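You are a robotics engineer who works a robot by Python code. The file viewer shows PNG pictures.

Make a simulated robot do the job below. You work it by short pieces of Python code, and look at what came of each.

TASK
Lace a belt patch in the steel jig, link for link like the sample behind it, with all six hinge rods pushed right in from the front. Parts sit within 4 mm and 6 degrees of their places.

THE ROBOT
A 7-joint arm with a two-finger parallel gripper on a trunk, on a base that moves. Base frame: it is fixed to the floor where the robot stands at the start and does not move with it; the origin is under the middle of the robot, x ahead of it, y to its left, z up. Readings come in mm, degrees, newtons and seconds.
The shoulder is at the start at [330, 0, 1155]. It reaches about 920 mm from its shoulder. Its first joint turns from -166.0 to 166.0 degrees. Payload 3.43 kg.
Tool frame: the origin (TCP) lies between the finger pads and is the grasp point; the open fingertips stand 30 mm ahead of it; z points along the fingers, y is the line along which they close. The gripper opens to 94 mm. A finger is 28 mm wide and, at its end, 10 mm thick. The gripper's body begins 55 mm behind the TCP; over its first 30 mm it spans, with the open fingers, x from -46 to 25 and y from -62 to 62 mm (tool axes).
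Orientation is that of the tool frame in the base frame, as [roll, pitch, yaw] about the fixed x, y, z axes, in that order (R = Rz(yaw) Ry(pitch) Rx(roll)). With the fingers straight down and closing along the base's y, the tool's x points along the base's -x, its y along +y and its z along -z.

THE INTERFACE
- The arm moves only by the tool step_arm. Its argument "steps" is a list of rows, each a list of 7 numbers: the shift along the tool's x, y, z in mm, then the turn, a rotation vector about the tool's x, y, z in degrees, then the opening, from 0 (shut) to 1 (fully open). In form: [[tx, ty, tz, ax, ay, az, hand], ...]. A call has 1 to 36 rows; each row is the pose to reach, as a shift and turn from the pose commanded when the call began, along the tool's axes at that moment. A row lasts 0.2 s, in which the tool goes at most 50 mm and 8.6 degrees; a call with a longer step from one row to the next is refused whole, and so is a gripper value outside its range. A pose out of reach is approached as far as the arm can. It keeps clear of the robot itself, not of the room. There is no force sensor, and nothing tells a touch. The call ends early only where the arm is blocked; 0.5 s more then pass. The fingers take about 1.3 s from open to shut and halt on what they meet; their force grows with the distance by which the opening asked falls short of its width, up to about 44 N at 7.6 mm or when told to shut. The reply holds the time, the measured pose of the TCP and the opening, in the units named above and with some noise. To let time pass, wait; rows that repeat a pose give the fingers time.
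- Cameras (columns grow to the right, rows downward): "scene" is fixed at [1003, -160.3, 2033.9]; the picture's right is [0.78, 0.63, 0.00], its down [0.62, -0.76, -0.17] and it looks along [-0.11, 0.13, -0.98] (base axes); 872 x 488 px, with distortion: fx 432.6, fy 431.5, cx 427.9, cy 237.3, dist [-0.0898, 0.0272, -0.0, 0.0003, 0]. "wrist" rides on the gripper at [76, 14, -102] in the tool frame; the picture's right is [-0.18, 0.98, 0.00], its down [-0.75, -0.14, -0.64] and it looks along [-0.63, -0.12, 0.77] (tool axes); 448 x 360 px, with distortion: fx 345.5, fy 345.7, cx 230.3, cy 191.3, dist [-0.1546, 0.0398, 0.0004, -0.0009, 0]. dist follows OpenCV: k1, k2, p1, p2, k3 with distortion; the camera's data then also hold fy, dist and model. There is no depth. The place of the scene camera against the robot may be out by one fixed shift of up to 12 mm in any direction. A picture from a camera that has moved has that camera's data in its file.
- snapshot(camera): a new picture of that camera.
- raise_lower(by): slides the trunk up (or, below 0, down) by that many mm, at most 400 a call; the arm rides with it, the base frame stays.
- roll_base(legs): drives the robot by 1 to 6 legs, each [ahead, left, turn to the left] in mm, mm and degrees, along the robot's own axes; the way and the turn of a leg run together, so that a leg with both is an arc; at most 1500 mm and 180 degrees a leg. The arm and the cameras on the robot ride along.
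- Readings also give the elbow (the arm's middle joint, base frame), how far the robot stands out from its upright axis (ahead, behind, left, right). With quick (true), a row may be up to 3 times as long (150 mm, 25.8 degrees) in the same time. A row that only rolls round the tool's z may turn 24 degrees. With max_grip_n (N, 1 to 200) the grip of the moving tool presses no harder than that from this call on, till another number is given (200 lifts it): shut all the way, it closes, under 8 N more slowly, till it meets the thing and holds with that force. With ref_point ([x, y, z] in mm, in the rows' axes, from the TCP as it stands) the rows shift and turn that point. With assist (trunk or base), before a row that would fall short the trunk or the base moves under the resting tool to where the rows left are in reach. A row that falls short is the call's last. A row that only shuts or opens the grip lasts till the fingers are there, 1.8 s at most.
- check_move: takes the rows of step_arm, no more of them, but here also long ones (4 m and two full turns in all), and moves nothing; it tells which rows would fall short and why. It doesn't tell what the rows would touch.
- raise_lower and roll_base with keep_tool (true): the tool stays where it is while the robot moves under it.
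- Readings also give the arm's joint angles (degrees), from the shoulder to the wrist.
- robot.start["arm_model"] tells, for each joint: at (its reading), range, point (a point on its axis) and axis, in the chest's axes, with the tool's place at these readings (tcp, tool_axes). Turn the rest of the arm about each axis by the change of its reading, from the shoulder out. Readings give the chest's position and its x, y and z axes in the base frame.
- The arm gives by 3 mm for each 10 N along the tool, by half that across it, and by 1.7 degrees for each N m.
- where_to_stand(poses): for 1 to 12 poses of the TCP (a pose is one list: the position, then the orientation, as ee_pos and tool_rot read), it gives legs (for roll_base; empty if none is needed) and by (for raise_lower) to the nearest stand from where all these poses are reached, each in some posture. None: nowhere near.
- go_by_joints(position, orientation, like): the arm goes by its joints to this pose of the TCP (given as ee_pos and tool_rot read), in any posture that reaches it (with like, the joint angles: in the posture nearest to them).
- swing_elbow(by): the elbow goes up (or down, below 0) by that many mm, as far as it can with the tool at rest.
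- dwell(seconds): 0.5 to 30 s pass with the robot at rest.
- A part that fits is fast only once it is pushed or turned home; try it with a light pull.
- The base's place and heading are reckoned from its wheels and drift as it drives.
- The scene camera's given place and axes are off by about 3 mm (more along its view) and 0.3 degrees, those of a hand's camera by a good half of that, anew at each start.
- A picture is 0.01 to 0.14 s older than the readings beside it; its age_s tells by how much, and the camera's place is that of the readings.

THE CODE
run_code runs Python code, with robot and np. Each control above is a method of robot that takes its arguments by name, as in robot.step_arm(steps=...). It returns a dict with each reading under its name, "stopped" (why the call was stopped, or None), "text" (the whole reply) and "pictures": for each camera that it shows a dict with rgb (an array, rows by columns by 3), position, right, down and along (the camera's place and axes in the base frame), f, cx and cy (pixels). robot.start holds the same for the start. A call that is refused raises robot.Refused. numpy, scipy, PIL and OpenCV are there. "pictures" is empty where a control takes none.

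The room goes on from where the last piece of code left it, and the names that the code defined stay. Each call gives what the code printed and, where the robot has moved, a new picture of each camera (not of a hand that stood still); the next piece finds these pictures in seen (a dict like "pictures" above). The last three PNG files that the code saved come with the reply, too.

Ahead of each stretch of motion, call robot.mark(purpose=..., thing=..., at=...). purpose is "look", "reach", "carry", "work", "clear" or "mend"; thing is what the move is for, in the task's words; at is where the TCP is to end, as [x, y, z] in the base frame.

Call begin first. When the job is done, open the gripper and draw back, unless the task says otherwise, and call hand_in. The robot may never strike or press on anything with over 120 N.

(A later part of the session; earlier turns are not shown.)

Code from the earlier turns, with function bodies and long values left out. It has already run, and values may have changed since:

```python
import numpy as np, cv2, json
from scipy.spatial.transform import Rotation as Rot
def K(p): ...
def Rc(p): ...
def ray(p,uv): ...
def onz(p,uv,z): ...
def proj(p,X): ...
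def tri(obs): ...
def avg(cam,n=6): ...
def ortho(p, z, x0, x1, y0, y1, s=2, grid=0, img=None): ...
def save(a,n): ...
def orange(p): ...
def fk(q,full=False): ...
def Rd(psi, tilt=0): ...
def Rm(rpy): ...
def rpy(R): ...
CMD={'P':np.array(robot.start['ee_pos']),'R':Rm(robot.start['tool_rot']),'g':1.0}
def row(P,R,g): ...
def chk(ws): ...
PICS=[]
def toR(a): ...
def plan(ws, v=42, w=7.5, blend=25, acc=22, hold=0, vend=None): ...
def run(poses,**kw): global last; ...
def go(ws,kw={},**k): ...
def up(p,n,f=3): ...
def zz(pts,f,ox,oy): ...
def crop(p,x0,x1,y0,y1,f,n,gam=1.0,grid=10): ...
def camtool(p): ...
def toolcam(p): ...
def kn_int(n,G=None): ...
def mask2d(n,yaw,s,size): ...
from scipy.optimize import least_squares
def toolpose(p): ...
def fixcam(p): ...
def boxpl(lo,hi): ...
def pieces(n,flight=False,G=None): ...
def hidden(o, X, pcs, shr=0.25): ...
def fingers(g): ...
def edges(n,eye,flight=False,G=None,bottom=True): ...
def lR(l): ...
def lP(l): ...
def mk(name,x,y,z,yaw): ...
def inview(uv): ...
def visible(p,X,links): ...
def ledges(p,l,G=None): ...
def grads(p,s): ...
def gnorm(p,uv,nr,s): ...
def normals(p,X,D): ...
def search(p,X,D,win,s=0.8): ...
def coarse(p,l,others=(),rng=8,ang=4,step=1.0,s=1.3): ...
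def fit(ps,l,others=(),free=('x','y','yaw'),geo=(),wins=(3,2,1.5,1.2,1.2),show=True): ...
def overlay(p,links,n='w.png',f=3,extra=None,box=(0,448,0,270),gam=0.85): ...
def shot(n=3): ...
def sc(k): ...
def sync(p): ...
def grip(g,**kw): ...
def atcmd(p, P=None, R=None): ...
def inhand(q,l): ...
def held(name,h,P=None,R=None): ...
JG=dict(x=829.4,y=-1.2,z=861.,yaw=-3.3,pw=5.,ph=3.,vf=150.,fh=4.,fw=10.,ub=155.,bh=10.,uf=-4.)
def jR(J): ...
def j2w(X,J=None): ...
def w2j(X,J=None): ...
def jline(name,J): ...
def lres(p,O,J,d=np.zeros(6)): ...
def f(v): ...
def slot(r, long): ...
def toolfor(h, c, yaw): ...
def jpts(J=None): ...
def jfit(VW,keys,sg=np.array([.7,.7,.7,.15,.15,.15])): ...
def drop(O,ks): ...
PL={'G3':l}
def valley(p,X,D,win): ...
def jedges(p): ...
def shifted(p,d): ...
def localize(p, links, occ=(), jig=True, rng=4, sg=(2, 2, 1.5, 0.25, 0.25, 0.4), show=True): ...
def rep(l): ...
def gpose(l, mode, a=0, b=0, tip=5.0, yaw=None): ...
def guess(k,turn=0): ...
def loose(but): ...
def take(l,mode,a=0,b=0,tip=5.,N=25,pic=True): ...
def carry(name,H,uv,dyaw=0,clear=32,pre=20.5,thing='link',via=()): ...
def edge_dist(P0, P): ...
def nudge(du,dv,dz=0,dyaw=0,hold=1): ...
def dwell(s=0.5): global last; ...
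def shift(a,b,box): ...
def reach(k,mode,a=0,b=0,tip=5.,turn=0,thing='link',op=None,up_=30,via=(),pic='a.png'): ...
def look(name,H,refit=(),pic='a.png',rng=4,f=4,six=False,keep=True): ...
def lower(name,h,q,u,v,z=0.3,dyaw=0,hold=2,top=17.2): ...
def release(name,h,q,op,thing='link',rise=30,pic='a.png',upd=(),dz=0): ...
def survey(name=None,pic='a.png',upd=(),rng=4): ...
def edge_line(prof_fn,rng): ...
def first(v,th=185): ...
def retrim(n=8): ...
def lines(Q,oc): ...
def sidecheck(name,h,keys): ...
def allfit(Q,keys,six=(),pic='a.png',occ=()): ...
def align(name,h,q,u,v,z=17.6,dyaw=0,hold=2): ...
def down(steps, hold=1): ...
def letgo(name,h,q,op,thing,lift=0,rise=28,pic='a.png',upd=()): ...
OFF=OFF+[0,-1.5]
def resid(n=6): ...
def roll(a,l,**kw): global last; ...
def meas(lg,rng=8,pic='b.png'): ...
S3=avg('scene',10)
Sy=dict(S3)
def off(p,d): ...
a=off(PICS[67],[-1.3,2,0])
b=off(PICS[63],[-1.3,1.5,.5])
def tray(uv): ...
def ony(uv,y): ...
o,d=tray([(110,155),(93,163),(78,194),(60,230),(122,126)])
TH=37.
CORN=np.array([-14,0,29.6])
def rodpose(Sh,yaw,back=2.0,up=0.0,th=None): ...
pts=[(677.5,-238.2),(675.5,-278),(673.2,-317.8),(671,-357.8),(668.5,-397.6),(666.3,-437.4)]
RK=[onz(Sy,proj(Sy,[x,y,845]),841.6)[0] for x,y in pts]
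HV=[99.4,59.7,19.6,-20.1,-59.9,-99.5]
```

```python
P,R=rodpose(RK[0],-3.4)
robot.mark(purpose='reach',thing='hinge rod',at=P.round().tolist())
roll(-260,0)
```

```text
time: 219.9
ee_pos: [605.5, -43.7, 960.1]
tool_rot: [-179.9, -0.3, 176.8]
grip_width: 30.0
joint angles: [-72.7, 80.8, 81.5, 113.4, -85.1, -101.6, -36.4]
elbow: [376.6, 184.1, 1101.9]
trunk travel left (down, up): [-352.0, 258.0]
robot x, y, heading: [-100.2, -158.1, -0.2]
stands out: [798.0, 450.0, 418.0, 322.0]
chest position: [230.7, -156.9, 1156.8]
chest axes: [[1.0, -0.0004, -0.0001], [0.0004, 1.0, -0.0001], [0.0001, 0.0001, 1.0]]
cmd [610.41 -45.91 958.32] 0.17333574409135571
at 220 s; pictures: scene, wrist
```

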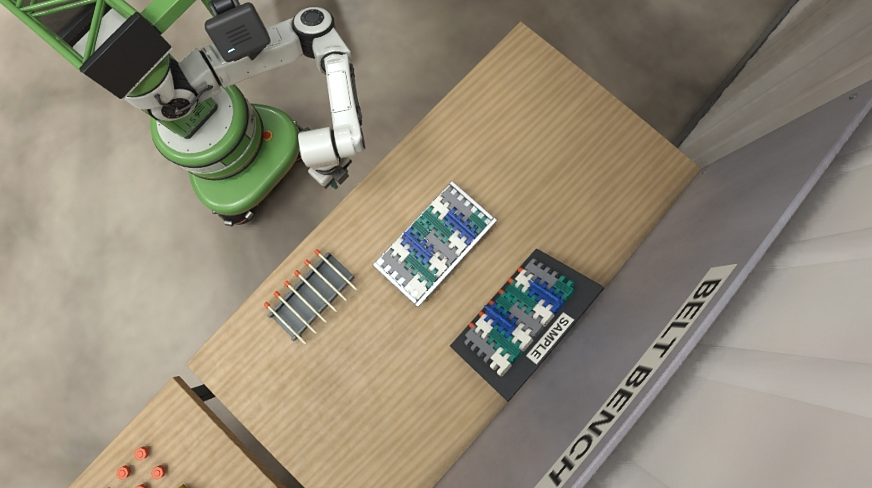

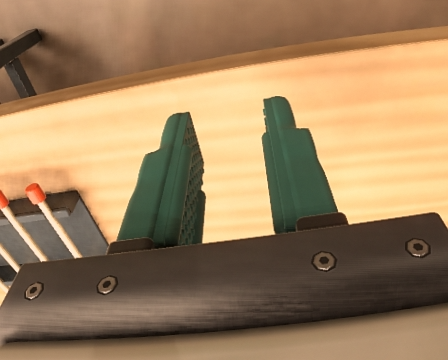

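```python
RG=dict(rh=6.5,lh=16.,rs=3.0,ls=148.,lc=7.,rt=1.3)
def rR(r): return Rot.from_euler('ZY',[r['yaw'],r['pitch']],degrees=True).as_matrix()
def rP(r): return np.array([r['x'],r['y'],r['z']])
def mkrod(P,yaw,pitch=0.): return dict(name='rod',x=P[0],y=P[1],z=P[2],yaw=yaw,pitch=pitch)
def redges(p,r,G=None):
    G=G or RG; R=rR(r); o=R.T@(p['position']-rP(r)); X=[];D=[];K_=[]
    d=np.hypot(o[1],o[2]); ph=np.arctan2(o[2],o[1])
    def sil(r0,r1,x0,x1,n,k):
        for s in (1,-1):
            m=(r1-r0)/(x1-x0); a=ph+s*np.arccos(np.clip((r0+m*(o[0]-x0))/d,-1,1))
            for t in np.linspace(0.04,.96,n):
                rr=r0+(r1-r0)*t; X.append([x0+(x1-x0)*t,rr*np.cos(a),rr*np.sin(a)]); D.append([1,m*np.cos(a),m*np.sin(a)]); K_.append(k)
    def circ(rr,x,n,k):
        for a in np.arange(n)*2*np.pi/n:
            X.append([x,rr*np.cos(a),rr*np.sin(a)]); D.append([0,-np.sin(a),np.cos(a)]); K_.append(k)
    sil(G['rh'],G['rh'],-G['lh']+1,-1,8,0); circ(G['rh'],-G['lh'],40,1); circ(G['rh'],0,40,2)
    sil(G['rs'],G['rs'],0,G['ls']-G['lc'],50,3); circ(G['rt'],G['ls'],12,4)
    return np.array(X)@R.T+rP(r),np.array(D)@R.T,np.array(K_)
def rpieces(G=None):
    G=G or RG; out=[]
    for rr,x0,x1 in ((G['rh'],-G['lh'],0),(G['rs'],0,G['ls']-G['lc']),(G['rt'],0,G['ls'])):
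        a=np.arange(32)*np.pi/16; N=np.r_[np.c_[0*a,np.cos(a),np.sin(a)],[[1,0,0],[-1,0,0]]]; out.append((N,np.r_[np.full(32,rr),x1,-x0]))
    return out
def fingers(g):
    h=g/2; out=[]
    for sg in (1,-1):
        for (y0,y1,z0,z1,x0,x1) in ((h,h+9,-60,29.5,-13,14),(h-2.3,h+14,-60,5,10,14),(h-2.3,h+14,-60,8,-14,-10),(h,h+14,-60,4,-14,14)):
            ys=sorted([sg*y0,sg*y1]); out.append(boxpl([x0,ys[0],z0],[x1,ys[1],z1]))
    return out
def rvis(p,X,r,links=(),G=None):
    R=rR(r); return visible(p,X,list(links))&~hidden(R.T@(p['position']-rP(r)),(X-rP(r))@R,rpieces(G),shr=0.15)
def rcoarse(p,r,rng=8,ang=2,step=1.,ax=(0,1)):
    best=(-1,); X,D,k=redges(p,r); ok=rvis(p,X,r); X=X[ok];D=D[ok]; wt=np.where(k[ok]<3,1.5,1.)
    d=np.arange(-rng,rng+.01,step); dx,dy=[v.ravel() for v in np.meshgrid(d,d)]; T=np.zeros((len(dx),3)); T[:,ax[0]]=dx; T[:,ax[1]]=dy
    for a in np.arange(-ang,ang+.01,.5):
        Q=Rot.from_euler('z',a,degrees=True).as_matrix(); X2=(X-rP(r))@Q.T+rP(r); uv,nr=normals(p,X2,D@Q.T)
        U=proj(p,(X2[None]+T[:,None]).reshape(-1,3)).reshape(len(dx),-1,2)
        sc=(np.sqrt(np.minimum(gnorm(p,U,nr[None],1.3),25))*wt).mean(1); i=sc.argmax()
        if sc[i]>best[0]: best=(sc[i],T[i],a)
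    return mkrod(rP(r)+best[1],r['yaw']+best[2],r['pitch'])
def rfit(ps,r,free=('x','y','yaw'),geo=(),wins=(3,2,1.5,1.2),links=(),show=True,use=(0,1,2,3)):
    ps=ps if isinstance(ps,list) else [ps]; r=dict(r); G=dict(RG)
    for win in wins:
        obs=[]
        for p in ps:
            grads(p,0.8); X,D,k=redges(p,r,G); ok=rvis(p,X,r,links,G)&np.isin(k,use)
            if ok.sum()>3: obs.append((p,ok)+search(p,X[ok],D[ok],win))
        def un(v):
            m=dict(r); m.update(zip(free,v)); g=dict(G); g.update(zip(geo,v[len(free):])); return m,g
        def res(v):
            m,g=un(v); return np.concatenate([((proj(p,redges(p,m,g)[0][ok])-t)*nr).sum(1)*w for p,ok,t,nr,w in obs])
        s=least_squares(res,[r[k] for k in free]+[G[k] for k in geo],loss='cauchy',f_scale=max(.4,win/4),max_nfev=15); r,G=un(s.x)
    ww=np.concatenate([o[4] for o in obs]); rms=np.sqrt((np.minimum(s.fun**2,2)).sum()/(ww**2).sum()); sd=np.sqrt(np.diag(np.linalg.pinv(s.jac.T@s.jac)))*rms*2
    if show: print('rod',{k:round(float(r[k]),2) for k in free},{k:round(float(G[k]),2) for k in geo},'rms %.2f n %d'%(rms,(ww**2).sum()),'sd',sd.round(2))
    return (r,G) if geo else r
def rover(p,rods,n='a.png',f=4,box=(0,448,0,270),links=(),gam=.85,extra=None,allpts=False):
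    x0,x1,y0,y1=box; a=crop(p,x0,x1,y0,y1,f,None,gam,0)
    def dots(X,c):
        for u in (proj(p,X) if len(X) else []): cv2.circle(a,(int((u[0]-x0+.5)*f),int((u[1]-y0+.5)*f)),1,c,-1)
    for l in links:
        X,D=ledges(p,l); dots(X[visible(p,X,links)],(255,0,0) if l['name'][0] in 'wGB' else (255,255,0))
    for r in rods:
        X,D,k=redges(p,r); ok=rvis(p,X,r,links); dots(X[ok],(0,0,255))
        if allpts: dots(X[k==4],(255,0,255))
    if extra is not None: dots(extra,(0,255,255))
    save(a,n)
Q=atcmd(PICS[-1]); grads(Q,1.3)
r0=rcoarse(Q,mkrod(RK[0],-3.4),rng=10); r0=rfit(Q,r0); rr,G_=rfit(Q,r0,geo=('rh','lh','rs'))
r1=rcoarse(Q,mkrod(RK[1],-3.4),rng=10); r1=rfit(Q,r1)
rover(Q,[r0,r1],f=9,box=(0,130,165,280))
```

```text
code114:38: RuntimeWarning: Mean of empty slice.
  sc=(np.sqrt(np.minimum(gnorm(p,U,nr[None],1.3),25))*wt).mean(1); i=sc.argmax()
numpy/_core/_methods.py:136: RuntimeWarning: invalid value encountered in divide
  ret = um.true_divide(
Traceback (most recent call last):
  File "code114", line 68, in <module>
    r0=rcoarse(Q,mkrod(RK[0],-3.4),rng=10); r0=rfit(Q,r0); rr,G_=rfit(Q,r0,geo=('rh','lh','rs'))
  File "code114", line 40, in rcoarse
    return mkrod(rP(r)+best[1],r['yaw']+best[2],r['pitch'])
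                       ~~~~^^^
IndexError: tuple index out of range
at 220 s; pictures: none, as the robot has not moved
```

```python
Q=atcmd(shot(4)); grads(Q,1.3)
r0=rcoarse(Q,mkrod(RK[0],-3.4),rng=10); r0=rfit(Q,r0); rr,G_=rfit(Q,r0,geo=('rh','lh','rs'))
r1=rcoarse(Q,mkrod(RK[1],-3.4),rng=10); r1=rfit(Q,r1)
rover(Q,[r0,r1],f=9,box=(0,130,165,280))
```

```text
rod {'x': 682.66, 'y': -239.14, 'yaw': -4.9} {} rms 0.57 n 107 sd [0.36 0.28 0.48]
rod {'x': 680.08, 'y': -238.87, 'yaw': -4.84} {'rh': 6.41, 'lh': 13.47, 'rs': 3.23} rms 0.49 n 124 sd [0.5  0.22 0.34 0.21 0.61 0.16]
rod {'x': 677.03, 'y': -279.4, 'yaw': -5.81} {} rms 0.43 n 55 sd [0.59 0.4  0.77]
at 220 s; pictures: a.png
```

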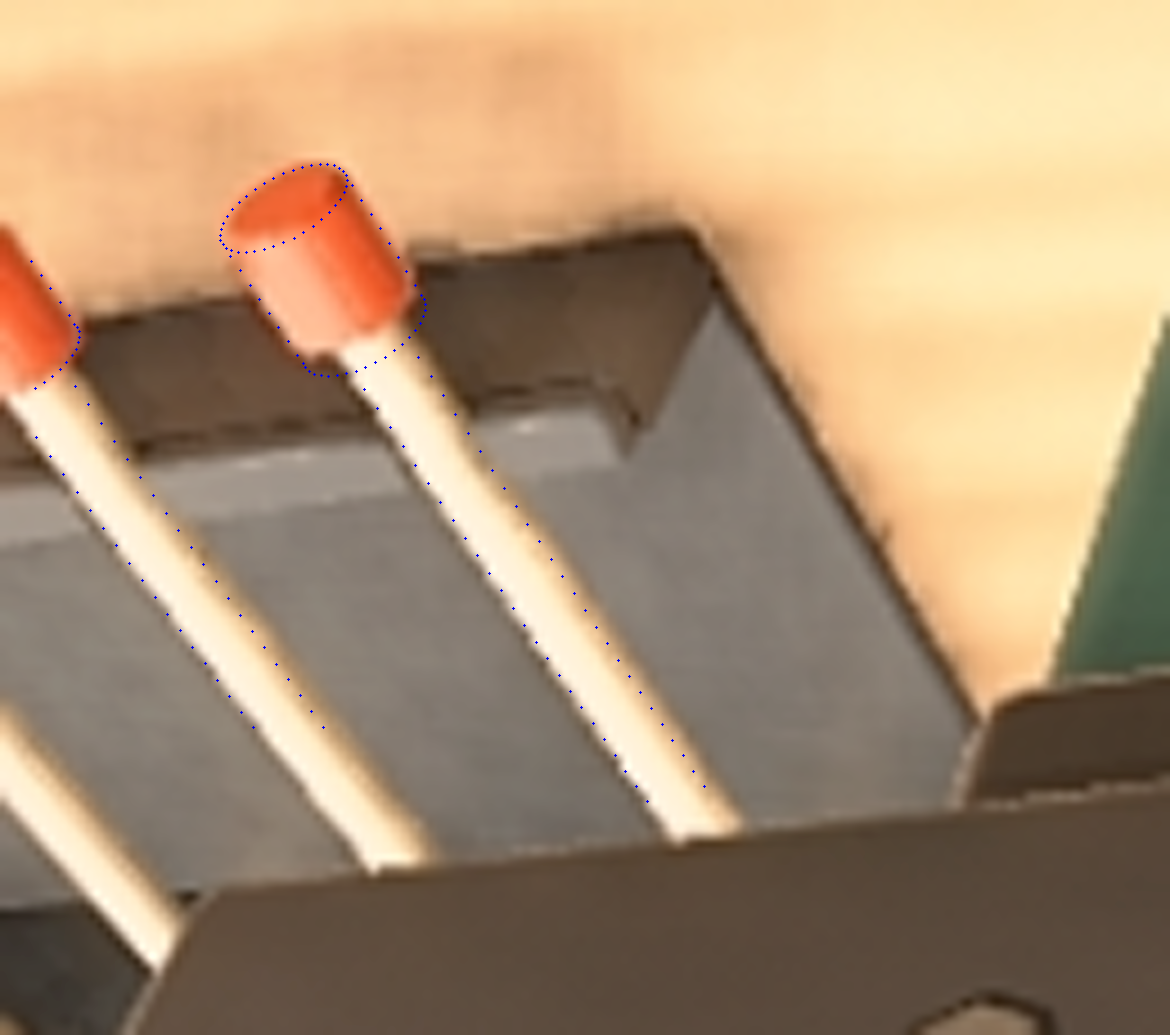

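```python
Q0=Q; RG.update(lh=14.,rs=3.1)
rg=mkrod([680.3,-238.9,840.5],-3.9)
P,R=rodpose(rP(rg),rg['yaw'])
robot.mark(purpose='reach',thing='hinge rod',at=P.round().tolist())
go([(P+[-16,25,42],R,32/94),(P+[-13,0,22],R,32/94)],hold=2,vend=12,blend=30)
Q=atcmd(shot(4)); grads(Q,1.3)
r0=rcoarse(Q,rg,rng=6,ax=(1,2)); r0=rfit(Q,r0,free=('y','z','yaw'))
rover(Q,[r0],f=4,allpts=True)
```

```text
t 222.5 ee [633.9, -236.3, 878.9] err [-2.5  0.5  1.2] [-0.05  0.4   0.34] grip 31.9 q [-53.8, 70.1, 93.6, 134.1, -37.8, -90.6, -72.0] elb [466.8, 102.5, 1028.3] chest [231.0, -157.1, 1156.6]
rod {'y': -235.05, 'z': 845.54, 'yaw': -4.47} {} rms 0.61 n 152 sd [0.11 0.19 0.15]
at 223 s; pictures: scene, wrist, a.png
```

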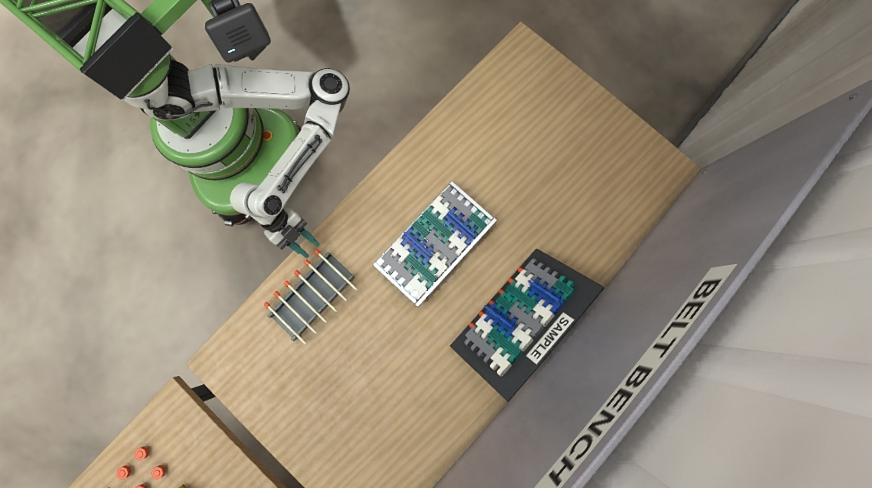

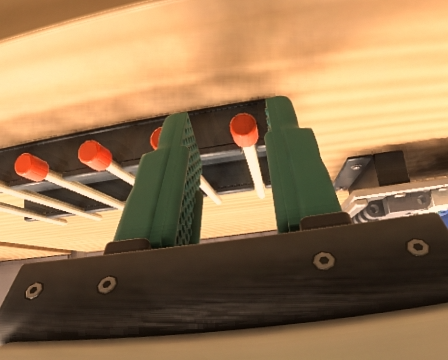

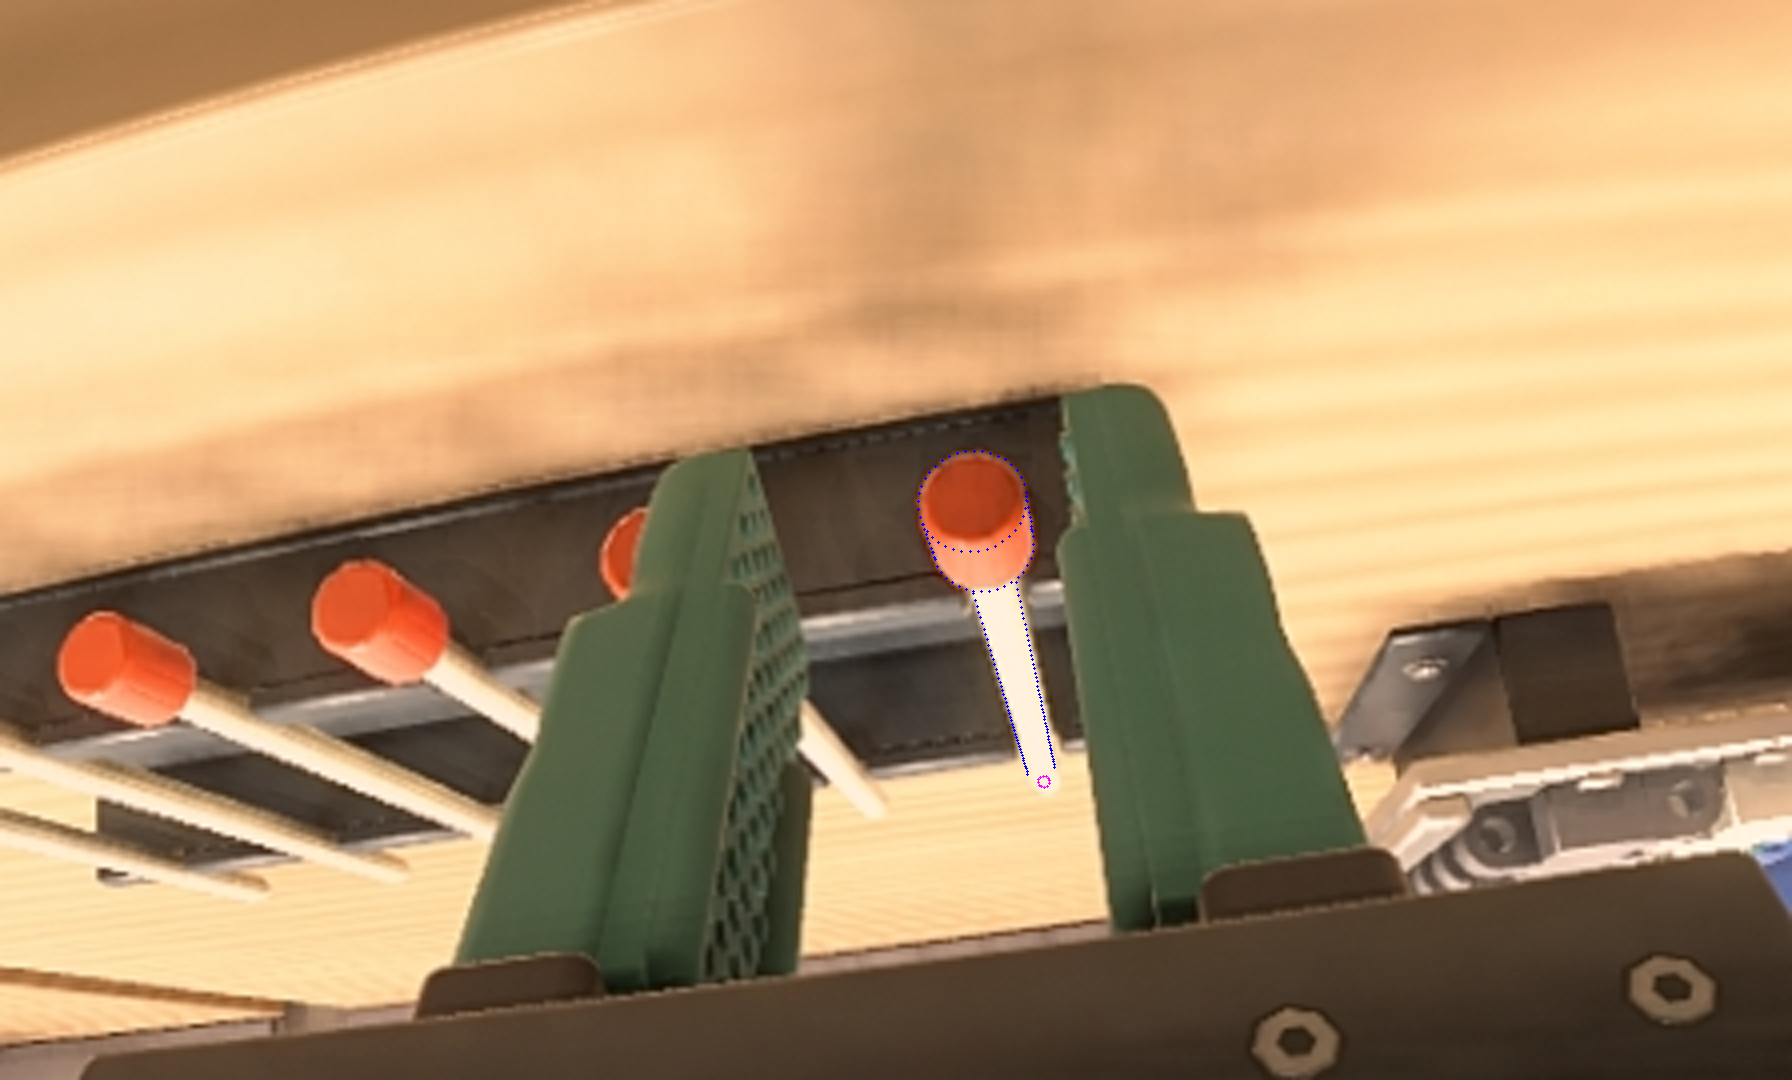

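```python
def rack(v,k,G=None):
    e=np.array([np.cos(np.radians(v[3])),np.sin(np.radians(v[3])),0]); n=np.array([-e[1],e[0],0]); return mkrod(np.array(v[:3])-40*k*n,v[3],v[4])
def rackfit(ps,v,ks,geo=(),wins=(4,3,2,1.5,1.2),fixp=False,show=True,use=(0,1,2,3)):
    v=np.array(v,float); G=dict(RG)
    for win in wins:
        obs=[]
        for p in ps:
            grads(p,0.8)
            for k in ks:
                r=rack(v,k); X,D,kk=redges(p,r,G); ok=rvis(p,X,r,(),G)&np.isin(kk,use)
                if ok.sum()>3: obs.append((p,k,ok)+search(p,X[ok],D[ok],win))
        def res(u):
            g=dict(G); g.update(zip(geo,u[5:]))
            return np.concatenate([((proj(p,redges(p,rack(u,k),g)[0][ok])-t)*nr).sum(1)*w for p,k,ok,t,nr,w in obs]+[[u[4]*(100 if fixp else 0.01)]])
        s=least_squares(res,np.r_[v,[G[k] for k in geo]],loss='cauchy',f_scale=max(.4,win/4),max_nfev=15); v=s.x[:5]; G.update(zip(geo,s.x[5:]))
    ww=np.concatenate([o[5] for o in obs]); rms=np.sqrt((np.minimum(s.fun**2,2)).sum()/(ww**2).sum()); sd=np.sqrt(np.diag(np.linalg.pinv(s.jac.T@s.jac)))*rms*2
    if show: print('rack',v.round(2),{k:round(G[k],2) for k in geo},'rms %.2f n %d'%(rms,(ww**2).sum()),'sd',sd.round(2))
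    return v,G
print(tri([(Q,(243.5,123.5)),(Q0,(31.3,188))]))
v0=[680.3,-235.05,845.5,-4.2,0]
va,Ga=rackfit([Q],v0,range(6),geo=('rh','lh','rs'))
vb,Gb=rackfit([Q,Q0],va,range(6),geo=('rh','lh','rs'))
rover(Q,[rack(va,k) for k in range(6)],f=6,box=(0,290,90,240),allpts=True)
crop(Q,225,285,105,210,10,'b.png',1.6,10)
```

```text
(array([ 664.38, -233.29,  846.05]), [array([-0.2,  0.3]), array([ 0.1, -0.2])])
rack [ 679.05 -234.93  845.56   -4.21   -0.37] {'rh': np.float64(6.58), 'lh': np.float64(12.54), 'rs': np.float64(3.49)} rms 0.40 n 559 sd [0.29 0.07 0.07 0.07 0.07 0.05 0.32 0.04]
rack [ 678.78 -234.92  845.58   -4.19   -0.36] {'rh': np.float64(6.57), 'lh': np.float64(12.32), 'rs': np.float64(3.47)} rms 0.51 n 708 sd [0.35 0.09 0.09 0.09 0.09 0.06 0.38 0.05]
at 223 s; pictures: a.png, b.png
```

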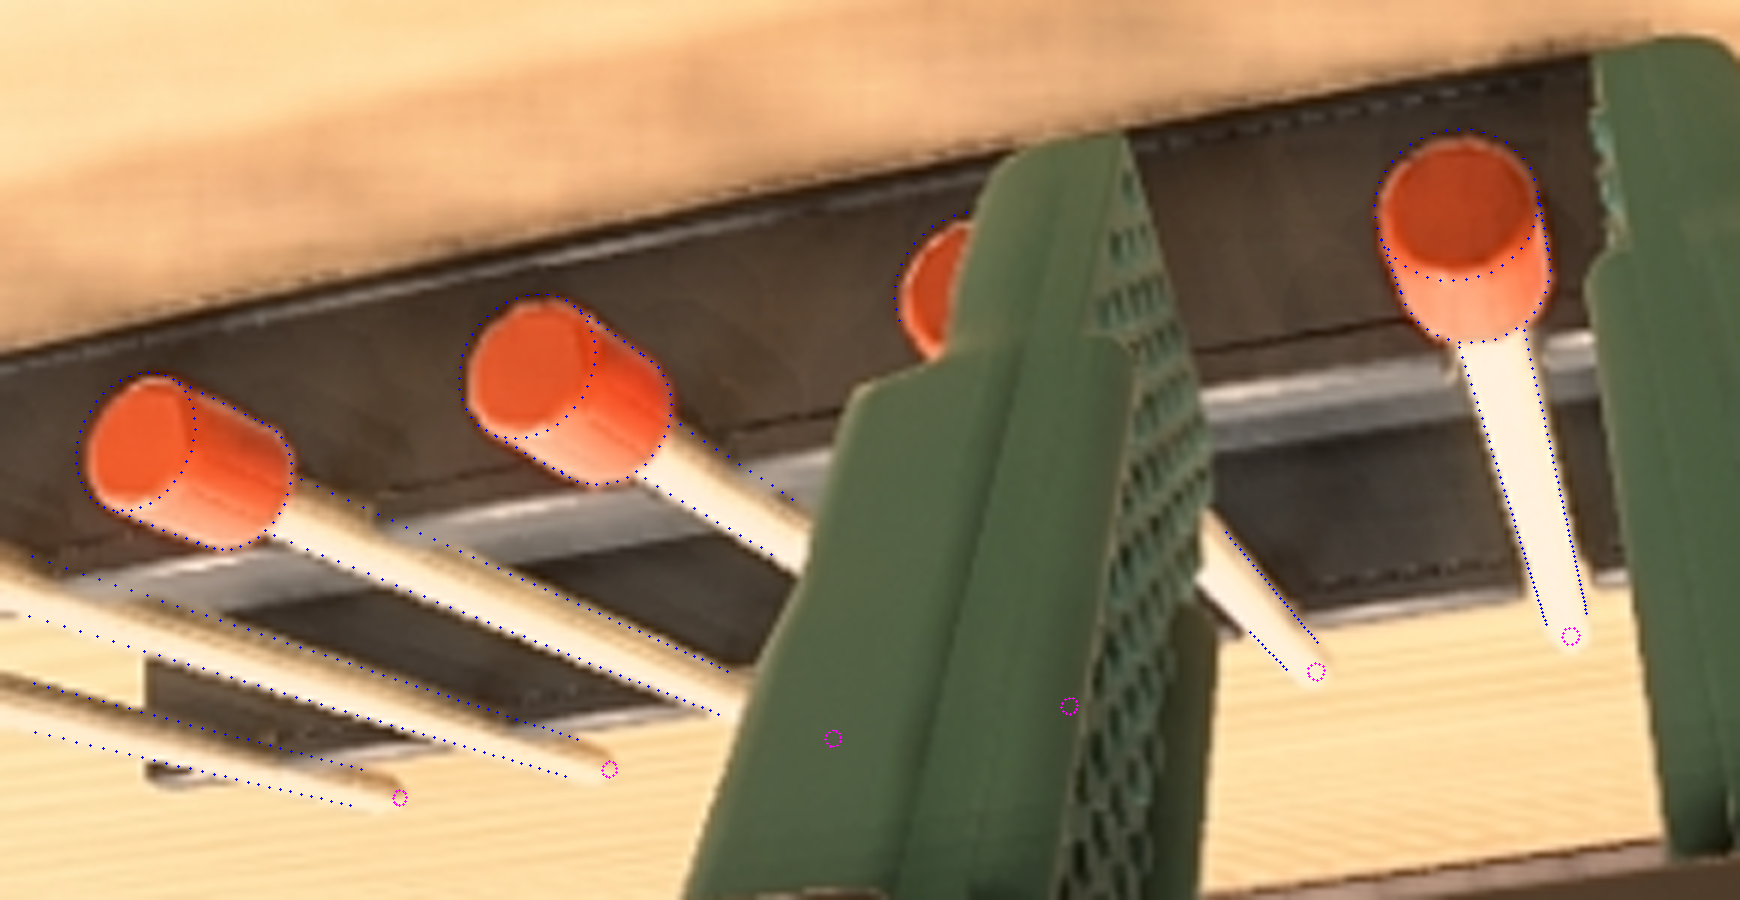

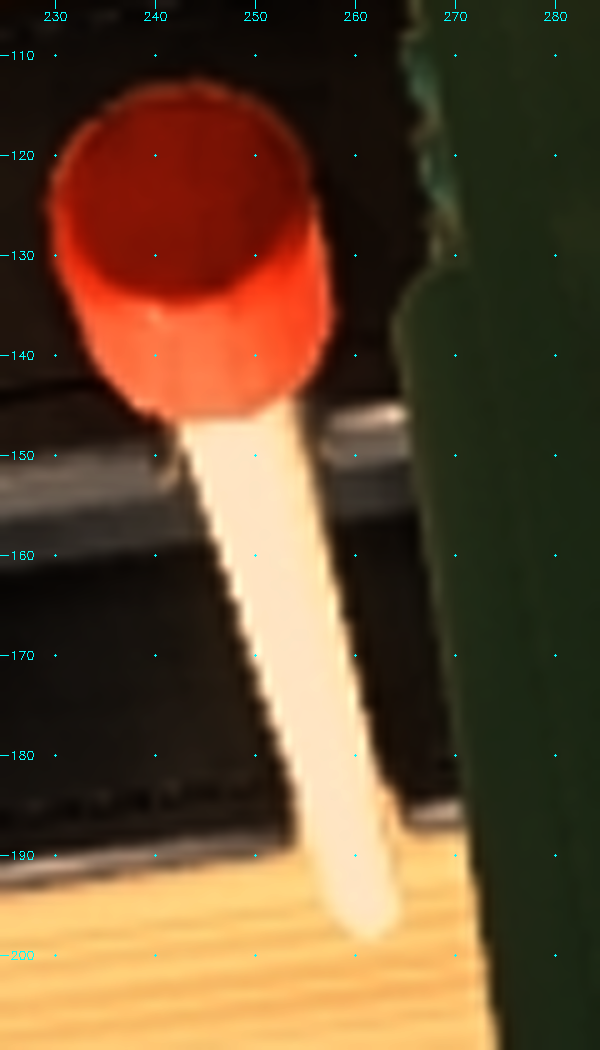

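```python
RG.update(rh=6.55,lh=13.,rs=3.45,ls=148.,lc=7.,rt=1.4)
_re=redges
def redges(p,r,G=None):
    X,D,k=_re(p,r,G); k=k.copy(); R=rR(r); o=R.T@(p['position']-rP(r)); L=(X-rP(r))@R
    return X,D,k
def rvis(p,X,r,links=(),G=None):
    G=G or RG; R=rR(r); o=R.T@(p['position']-rP(r)); L=(X-rP(r))@R
    near=(np.abs(L[:,0]+G['lh'])<1e-6)&((L[:,1:]@o[1:])>0.1*G['rh']*np.linalg.norm(o[1:]))   # chamfered rim towards the camera: no clean edge
    return visible(p,X,list(links))&~hidden(o,L,rpieces(G),shr=0.15)&~near
va,Ga=rackfit([Q],va,range(6),geo=('rh','lh','rs'),wins=(2,1.5,1.2))
Qp=Q; vp=va
P,R=rodpose(va[:3],va[3],back=2.0,up=-0.5); print(P-CMD['P'])
go([(P+[-3,0,8],R),(P,R)],v=16,acc=8,hold=2,blend=6)
Q=atcmd(shot(5)); vb,Gb=rackfit([Q],va,range(6),wins=(3,2,1.5,1.2))
r0=rfit(Q,rack(vb,0),free=('y','z','yaw','pitch'))
rover(Q,[r0]+[rack(vb,k) for k in range(1,6)],f=4,allpts=True)
```

```text
rack [ 679.09 -234.92  845.56   -4.22   -0.36] {'rh': np.float64(6.56), 'lh': np.float64(12.63), 'rs': np.float64(3.49)} rms 0.38 n 533 sd [0.28 0.07 0.07 0.06 0.06 0.05 0.32 0.04]
[ 11.8    4.15 -17.44]
t 223.6 ee [645.6, -229.4, 861.7] err [-2.6  3.2  1.4] [-0.13  0.41  0.6 ] grip 31.9 q [-54.7, 69.7, 95.9, 131.3, -36.1, -87.1, -70.8] elb [460.5, 107.0, 1022.2] chest [231.0, -157.0, 1156.6]
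rack [ 679.05 -235.53  845.6    -4.69   -0.29] {} rms 0.45 n 472 sd [0.22 0.1  0.09 0.1  0.09]
rod {'y': -235.51, 'z': 845.76, 'yaw': -4.41, 'pitch': -1.0} {} rms 0.44 n 148 sd [0.08 0.17 0.27 0.91]
at 224 s; pictures: scene, wrist, a.png
```

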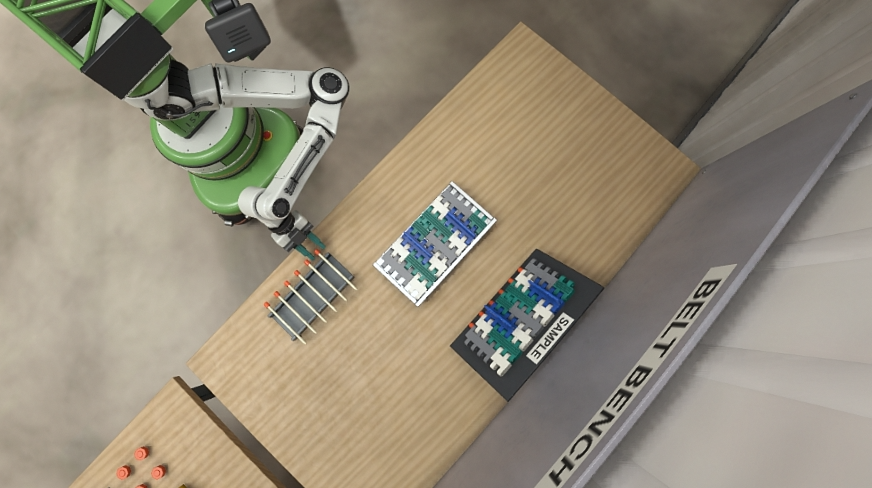

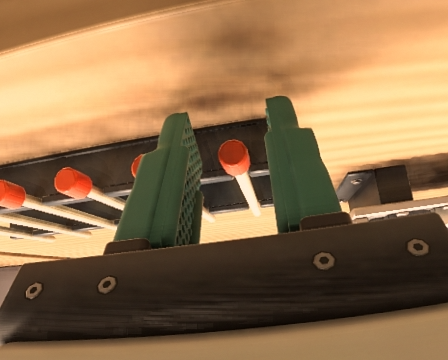

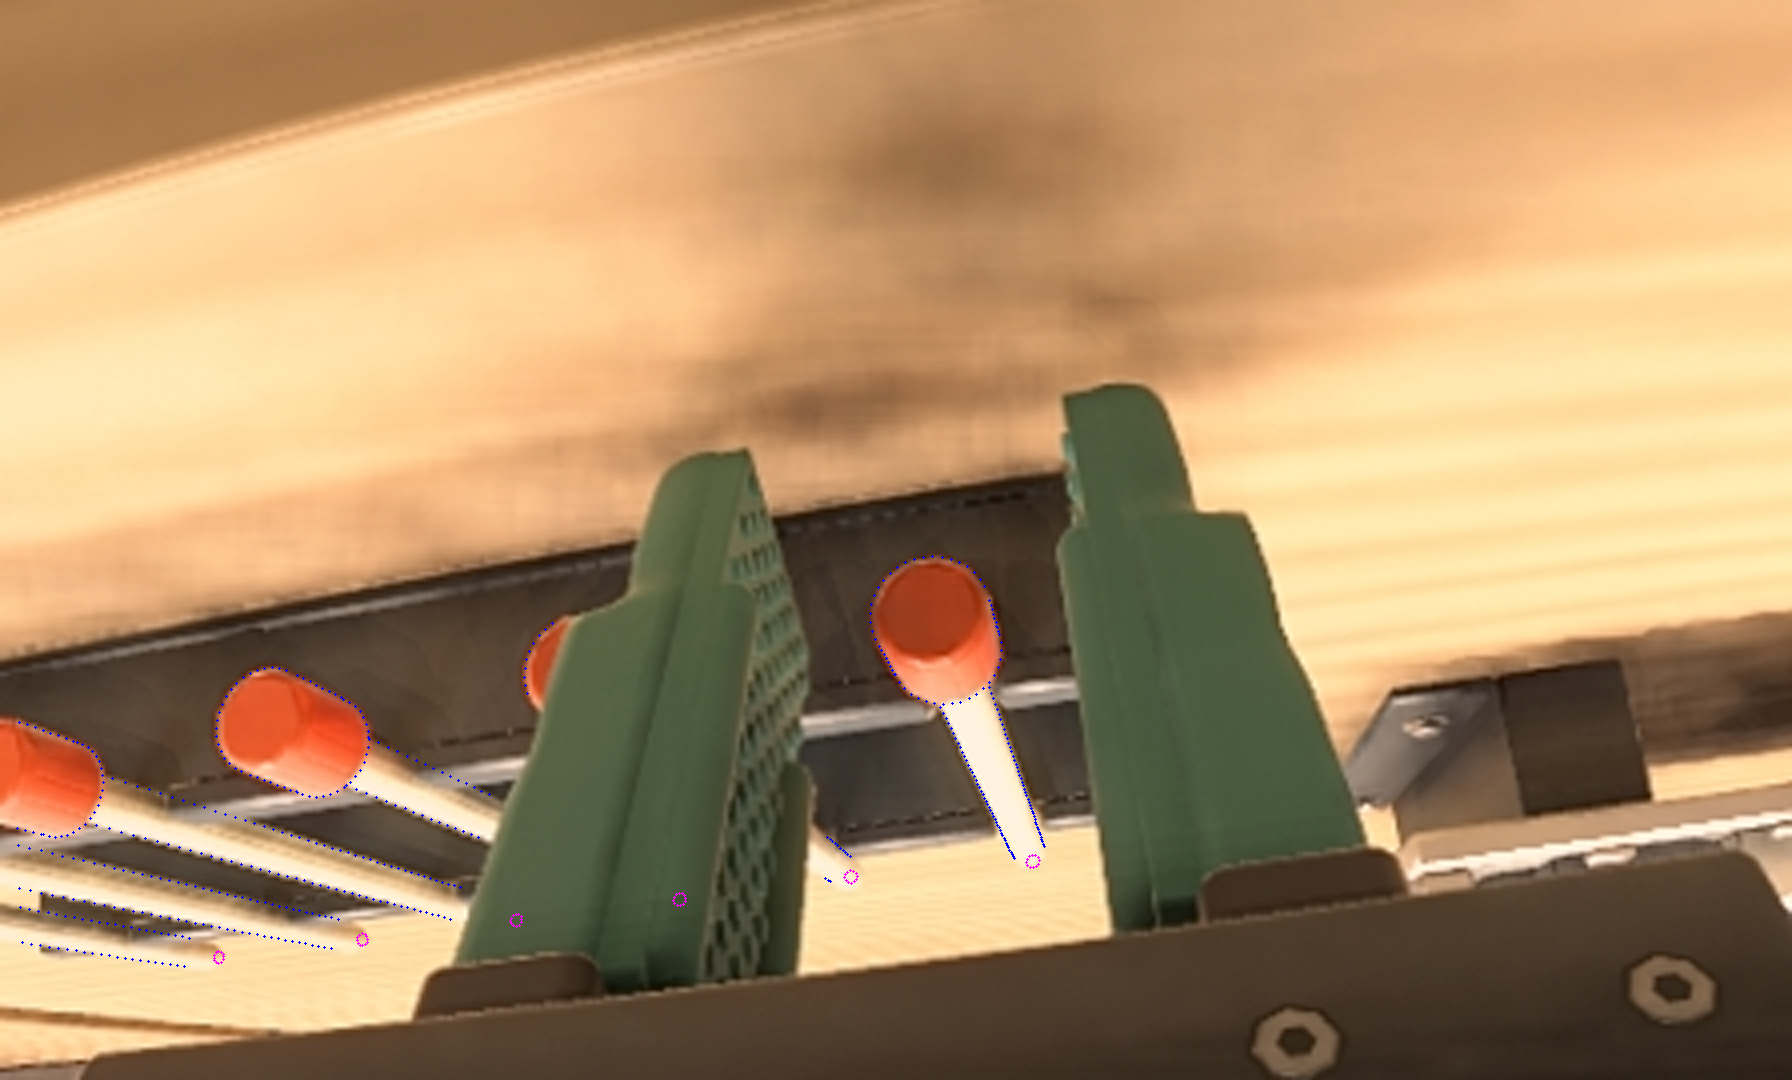

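```python
Qo=Q; ro=rack(vb,0)
def rinhand(q,r): return q['TR'].T@(rP(r)-q['TP']),q['TR'].T@rR(r)[:,0]
def rheld(h,P,R):
    e=R@h[1]; return mkrod(P+R@h[0],np.degrees(np.arctan2(e[1],e[0])),-np.degrees(np.arcsin(e[2])))
ho=rinhand(Qo,ro); print('open',ho)
grip(0.,max_grip_n=44)
Q=atcmd(shot(5)); Qc=Q
hc=(ho[0]*[1,0,1],ho[1]*[1,0,1]/np.linalg.norm(ho[1]*[1,0,1]))
vc,_=rackfit([Q],vb,range(1,6),wins=(2,1.5,1.2))
rover(Q,[rheld(hc,Q['TP'],Q['TR'])]+[rack(vc,k) for k in range(1,6)],f=8,box=(130,330,90,240),allpts=True)
crop(Q,195,275,100,240,8,'b.png',0.8,10)
```

```text
open (array([-15.92,  -0.61,  30.37]), array([-0.8 , -0.01,  0.6 ]))
t 224.6 ee [645.7, -229.3, 861.3] err [-2.5  3.3  1. ] [-0.13  0.41  0.6 ] grip 11.3 q [-54.7, 69.6, 96.0, 131.3, -36.1, -87.0, -70.7] elb [460.5, 107.0, 1022.2] chest [231.0, -157.0, 1156.6]
rack [ 679.66 -236.    845.81   -4.94   -0.27] {} rms 0.41 n 389 sd [0.53 0.3  0.16 0.24 0.11]
at 225 s; pictures: scene, wrist, a.png, b.png
```

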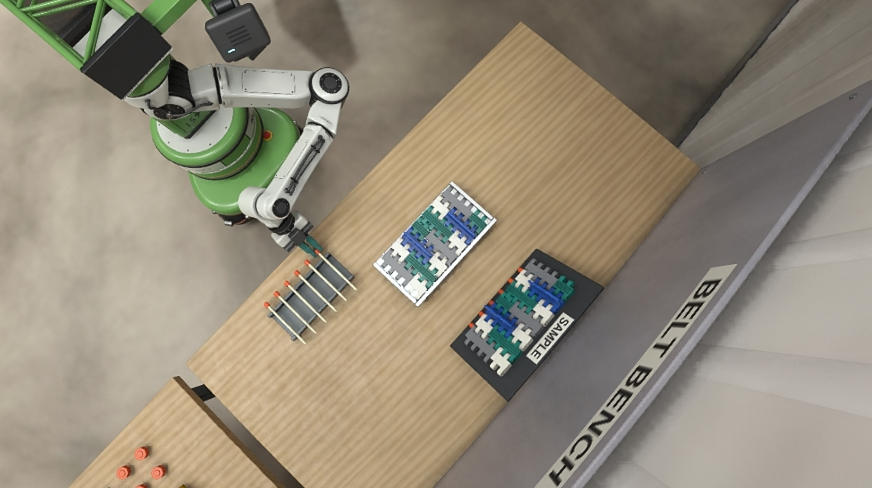

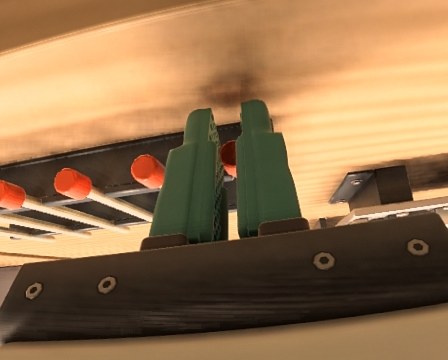

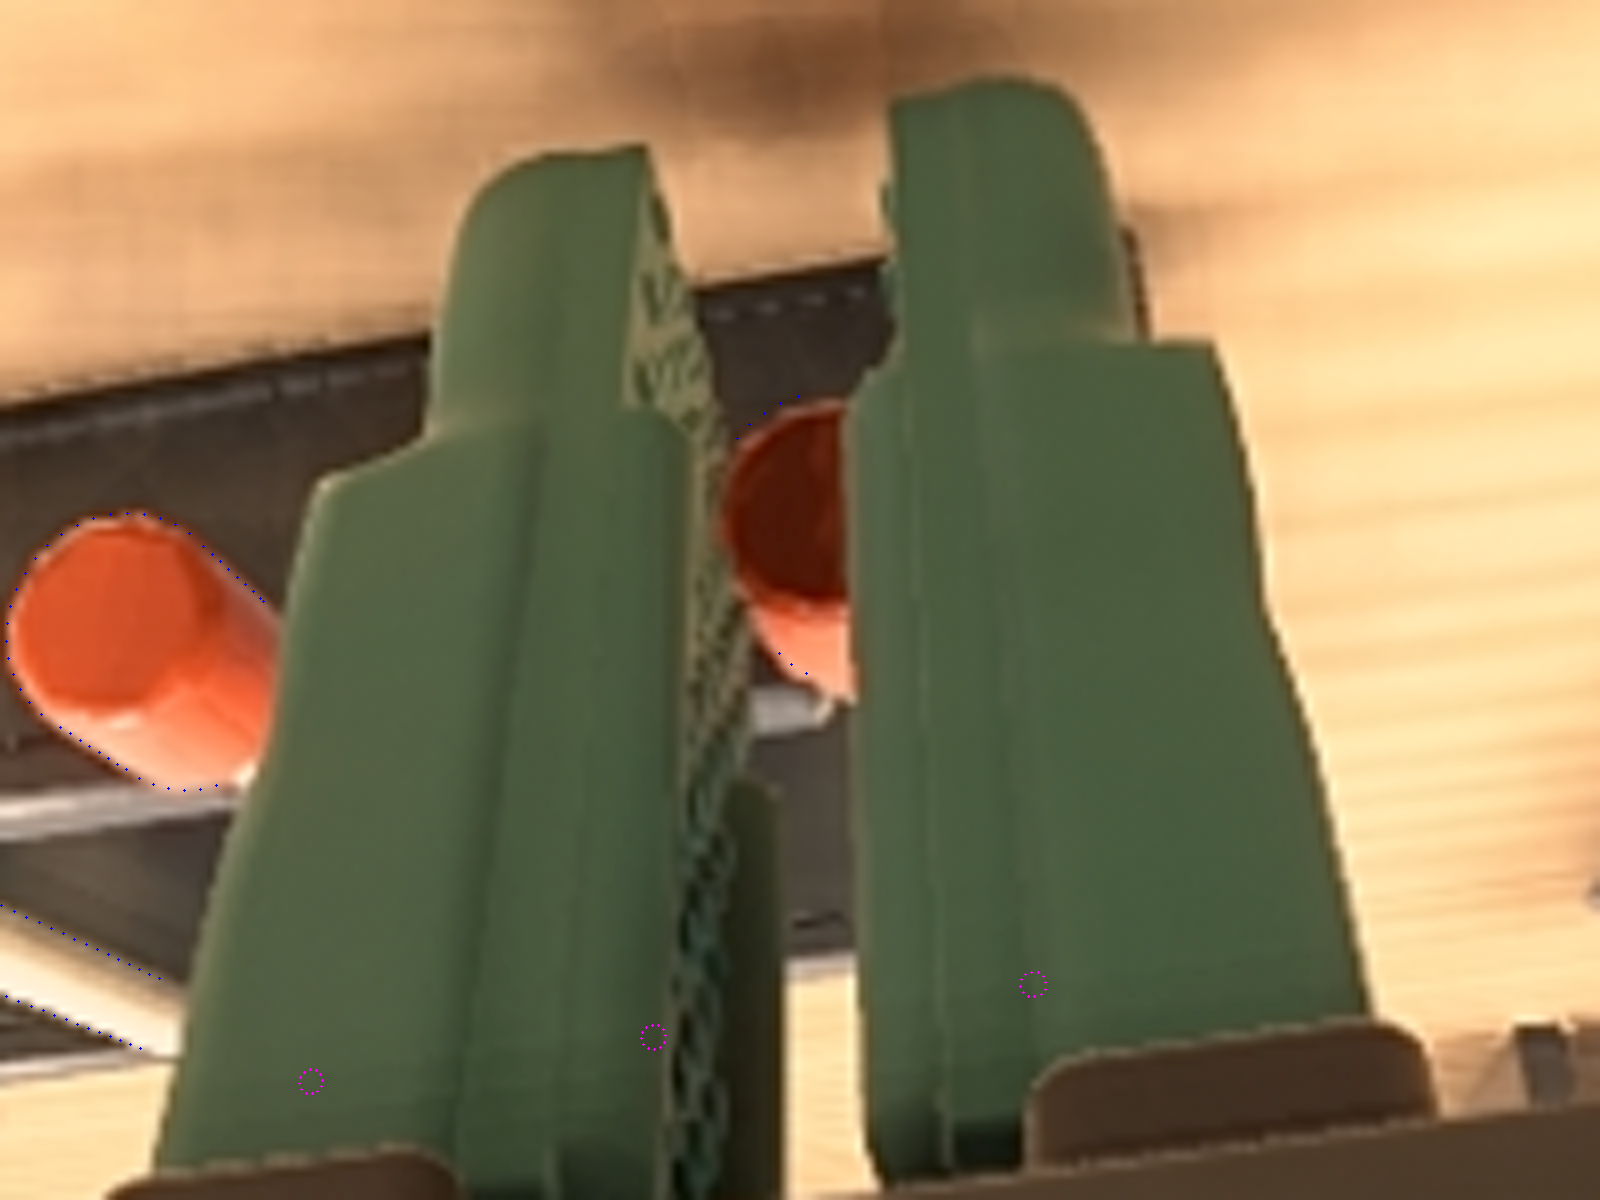

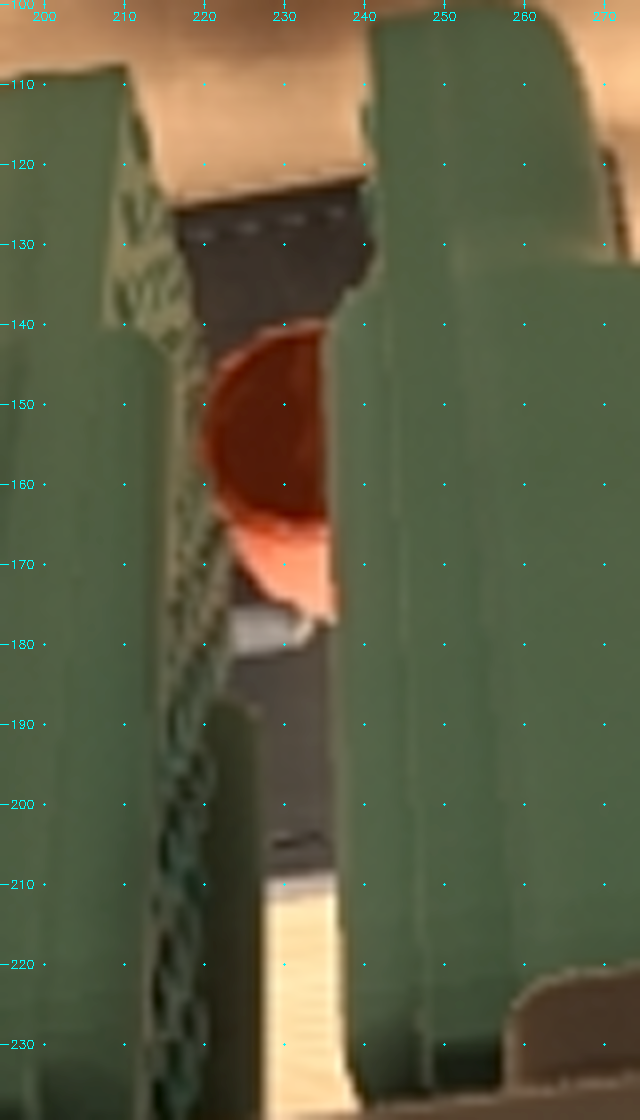

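```python
def pshift(A,B,box):
    x0,x1,y0,y1=box; a=A['rgb'].astype(np.float32).mean(2); b=B['rgb'].astype(np.float32).mean(2)
    w=np.array([[1,0,x0],[0,1,y0]],np.float32)
    cc,w=cv2.findTransformECC(a[y0:y1,x0:x1].copy(),b,w,cv2.MOTION_TRANSLATION,(cv2.TERM_CRITERIA_COUNT|cv2.TERM_CRITERIA_EPS,60,1e-5),None,3)
    return np.round([w[0,2]-x0,w[1,2]-y0,cc],3)
print('bg',pshift(Qo,Qc,(45,110,160,215)),pshift(Qo,Qc,(2,40,172,225)),pshift(Qo,Qc,(350,430,158,210)))
def headpts(p,r):
    # sub-pixel outline of the head's -y half, from redness
    im=p['rgb'].astype(float); red=im[...,0]-0.5*(im[...,1]+im[...,2]); return red
from scipy.ndimage import map_coordinates
def arcs(p,r,a1=(205,262),a2=(108,160)):
    # angles in the rod's y-z plane (0=+y, 90=up)
    R=rR(r); out=[]; img=p['rgb'][...,0].astype(float)
    for x,(b0,b1) in ((-RG['lh'],a1),(0,a2)):
        a=np.radians(np.linspace(b0,b1,12)); X=np.c_[0*a+x,RG['rh']*np.cos(a),RG['rh']*np.sin(a)]@R.T+rP(r); D=np.c_[0*a,-np.sin(a),np.cos(a)]@R.T
        grads(p,0.8); t,nr,w=search(p,X,D,2.0); out.append((((t-proj(p,X))*nr).sum(1),nr,w))
    return out
rc=rheld(hc,Qc['TP'],Qc['TR'])
for nm,p,r in (('open',Qo,ro),('closed',Qc,rc)):
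    for e,nr,w in arcs(p,r): print(nm,e.round(2),nr[[0,-1]].round(2).tolist(),w.min().round(2))
S4=avg('scene',12)
def scline(S,A,B,n=40,half=7):
    # lateral offset (mm) of a bright rod from the line A-B, in the scene picture
    e=(B-A)/np.linalg.norm(B-A); nn=np.array([-e[1],e[0],0]); s=np.linspace(-half,half,57); out=[]
    im=S['rgb'].astype(float); im=im[...,1]+im[...,2]
    for t in np.linspace(0,1,n):
        uv=proj(S,A+(B-A)*t+s[:,None]*nn); v=map_coordinates(im,[uv[:,1],uv[:,0]],order=3); b=max(v[:4].mean(),v[-4:].mean()); v=np.clip(v-b-.15*(v.max()-b),0,None); out.append((v*s).sum()/max(v.sum(),1e-6))
    return np.array(out)
for nm,S in (('before',S3),('after',S4)):
    Sz=dict(S); Sz['position']=np.array(S['position'])+[OFF[0],OFF[1],0]
    for k in (0,1):
        A=np.array([677.5,-238.2,845.])+k*np.array([-2.3,-39.9,0]); e=np.array([np.cos(np.radians(-3.4)),np.sin(np.radians(-3.4)),0])
        o_=scline(Sz,A+e*32,A+e*135); c=np.polyfit(np.linspace(32,135,40),o_,1); print(nm,k,'at0 %.2f at148 %.2f'%(c[1],c[1]+148*c[0]),'sd %.2f'%np.std(o_-np.polyval(c,np.linspace(32,135,40))))
```

```text
bg [-0.27  0.55  1.  ] [-0.25  0.48  1.  ] [0.2  0.37 1.  ]
open [ 0.18  0.31  0.12  0.09 -0.04 -0.01  0.19  0.3   0.2   0.08  0.11  0.01] [[0.94, 0.33], [0.28, 0.96]] 1.0
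open [-0.17 -0.03  0.1   0.25  0.13  0.04 -0.2  -0.16 -0.07  0.23  0.18 -0.06] [[0.16, -0.99], [0.89, -0.46]] 1.0
closed [-0.96  2.25  2.24 -0.78  0.42  0.55  0.85 -3.    0.62  0.48  0.58  0.96] [[0.94, 0.33], [0.28, 0.96]] 0.0
closed [-1.9  -1.14 -0.74 -0.69 -0.72 -1.03 -0.95 -0.75 -0.65 -0.59 -0.46 -0.54] [[0.16, -0.99], [0.89, -0.46]] 1.0
before 0 at0 -0.12 at148 -0.23 sd 0.10
before 1 at0 -0.13 at148 -0.44 sd 0.12
after 0 at0 0.32 at148 -0.71 sd 0.10
after 1 at0 -0.19 at148 -0.40 sd 0.12
at 225 s; pictures: none, as the robot has not moved
```

```python
hc=(ho[0]*[1,0,1]+CMD['R'].T@[0,0,.25],hc[1])
def rcarry(h,v,utip=-13.,z=7.9,off=(0,0,0),R=None,lift=34):
    R=CMD['R'].copy() if R is None else R; P0=CMD['P'].copy(); U=jR(JG)[:,0]; V=jR(JG)[:,1]
    P=j2w([utip-RG['ls'],v,z])-R@h[0]-np.array(off)
    robot.mark(purpose='carry',thing='hinge rod',at=P.round().tolist())
    du=(P-P0)@U; dv=(P-P0)@V; vj=w2j(P0)[1]
    s=max(25,min(-200-vj,dv-60))
    ws=[(P0+[0,0,22]-2*U,None),(np.r_[(P0+(du-4)*U+s*V)[:2],P0[2]+lift],None),(P-4*U-25*V+[0,0,6],R),(P,R)]
    go(ws,hold=2,vend=10,blend=22)
rcarry(hc,HV[0],off=(-2,0,0.5))
Q=atcmd(shot(5)); S5=avg('scene',12)
q=localize(Q,list(PL.values()),rng=5,sg=(3,3,2,.3,.4,.7))
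rh_=rheld(hc,q['TP'],q['TR']); print(w2j(rP(rh_)),w2j(rP(rh_)+rR(rh_)[:,0]*148))
rover(q,[rh_],links=list(PL.values()),f=4,allpts=True)
crop(Q,0,448,150,270,4,'b.png',1.0,0)
```

```text
t 227.5 ee [640.1, 112.3, 885.1] err [-5.6  2.7  1.8] [-0.13  0.41  0.6 ] grip 11.3 q [-98.9, 85.6, 102.8, 109.8, -74.1, -43.5, -12.3] elb [212.7, 218.3, 1124.2] chest [231.6, -155.2, 1160.3]
loc [ 0.69  7.54 -2.05  0.11 -0.3  -1.2 ] rms 0.79 n 432 sd [1.72 2.22 2.05 0.18 0.57 0.57]
[-158.75  106.48    5.5 ] [-10.82 102.17   7.  ]
at 228 s; pictures: scene, wrist, a.png, b.png
```

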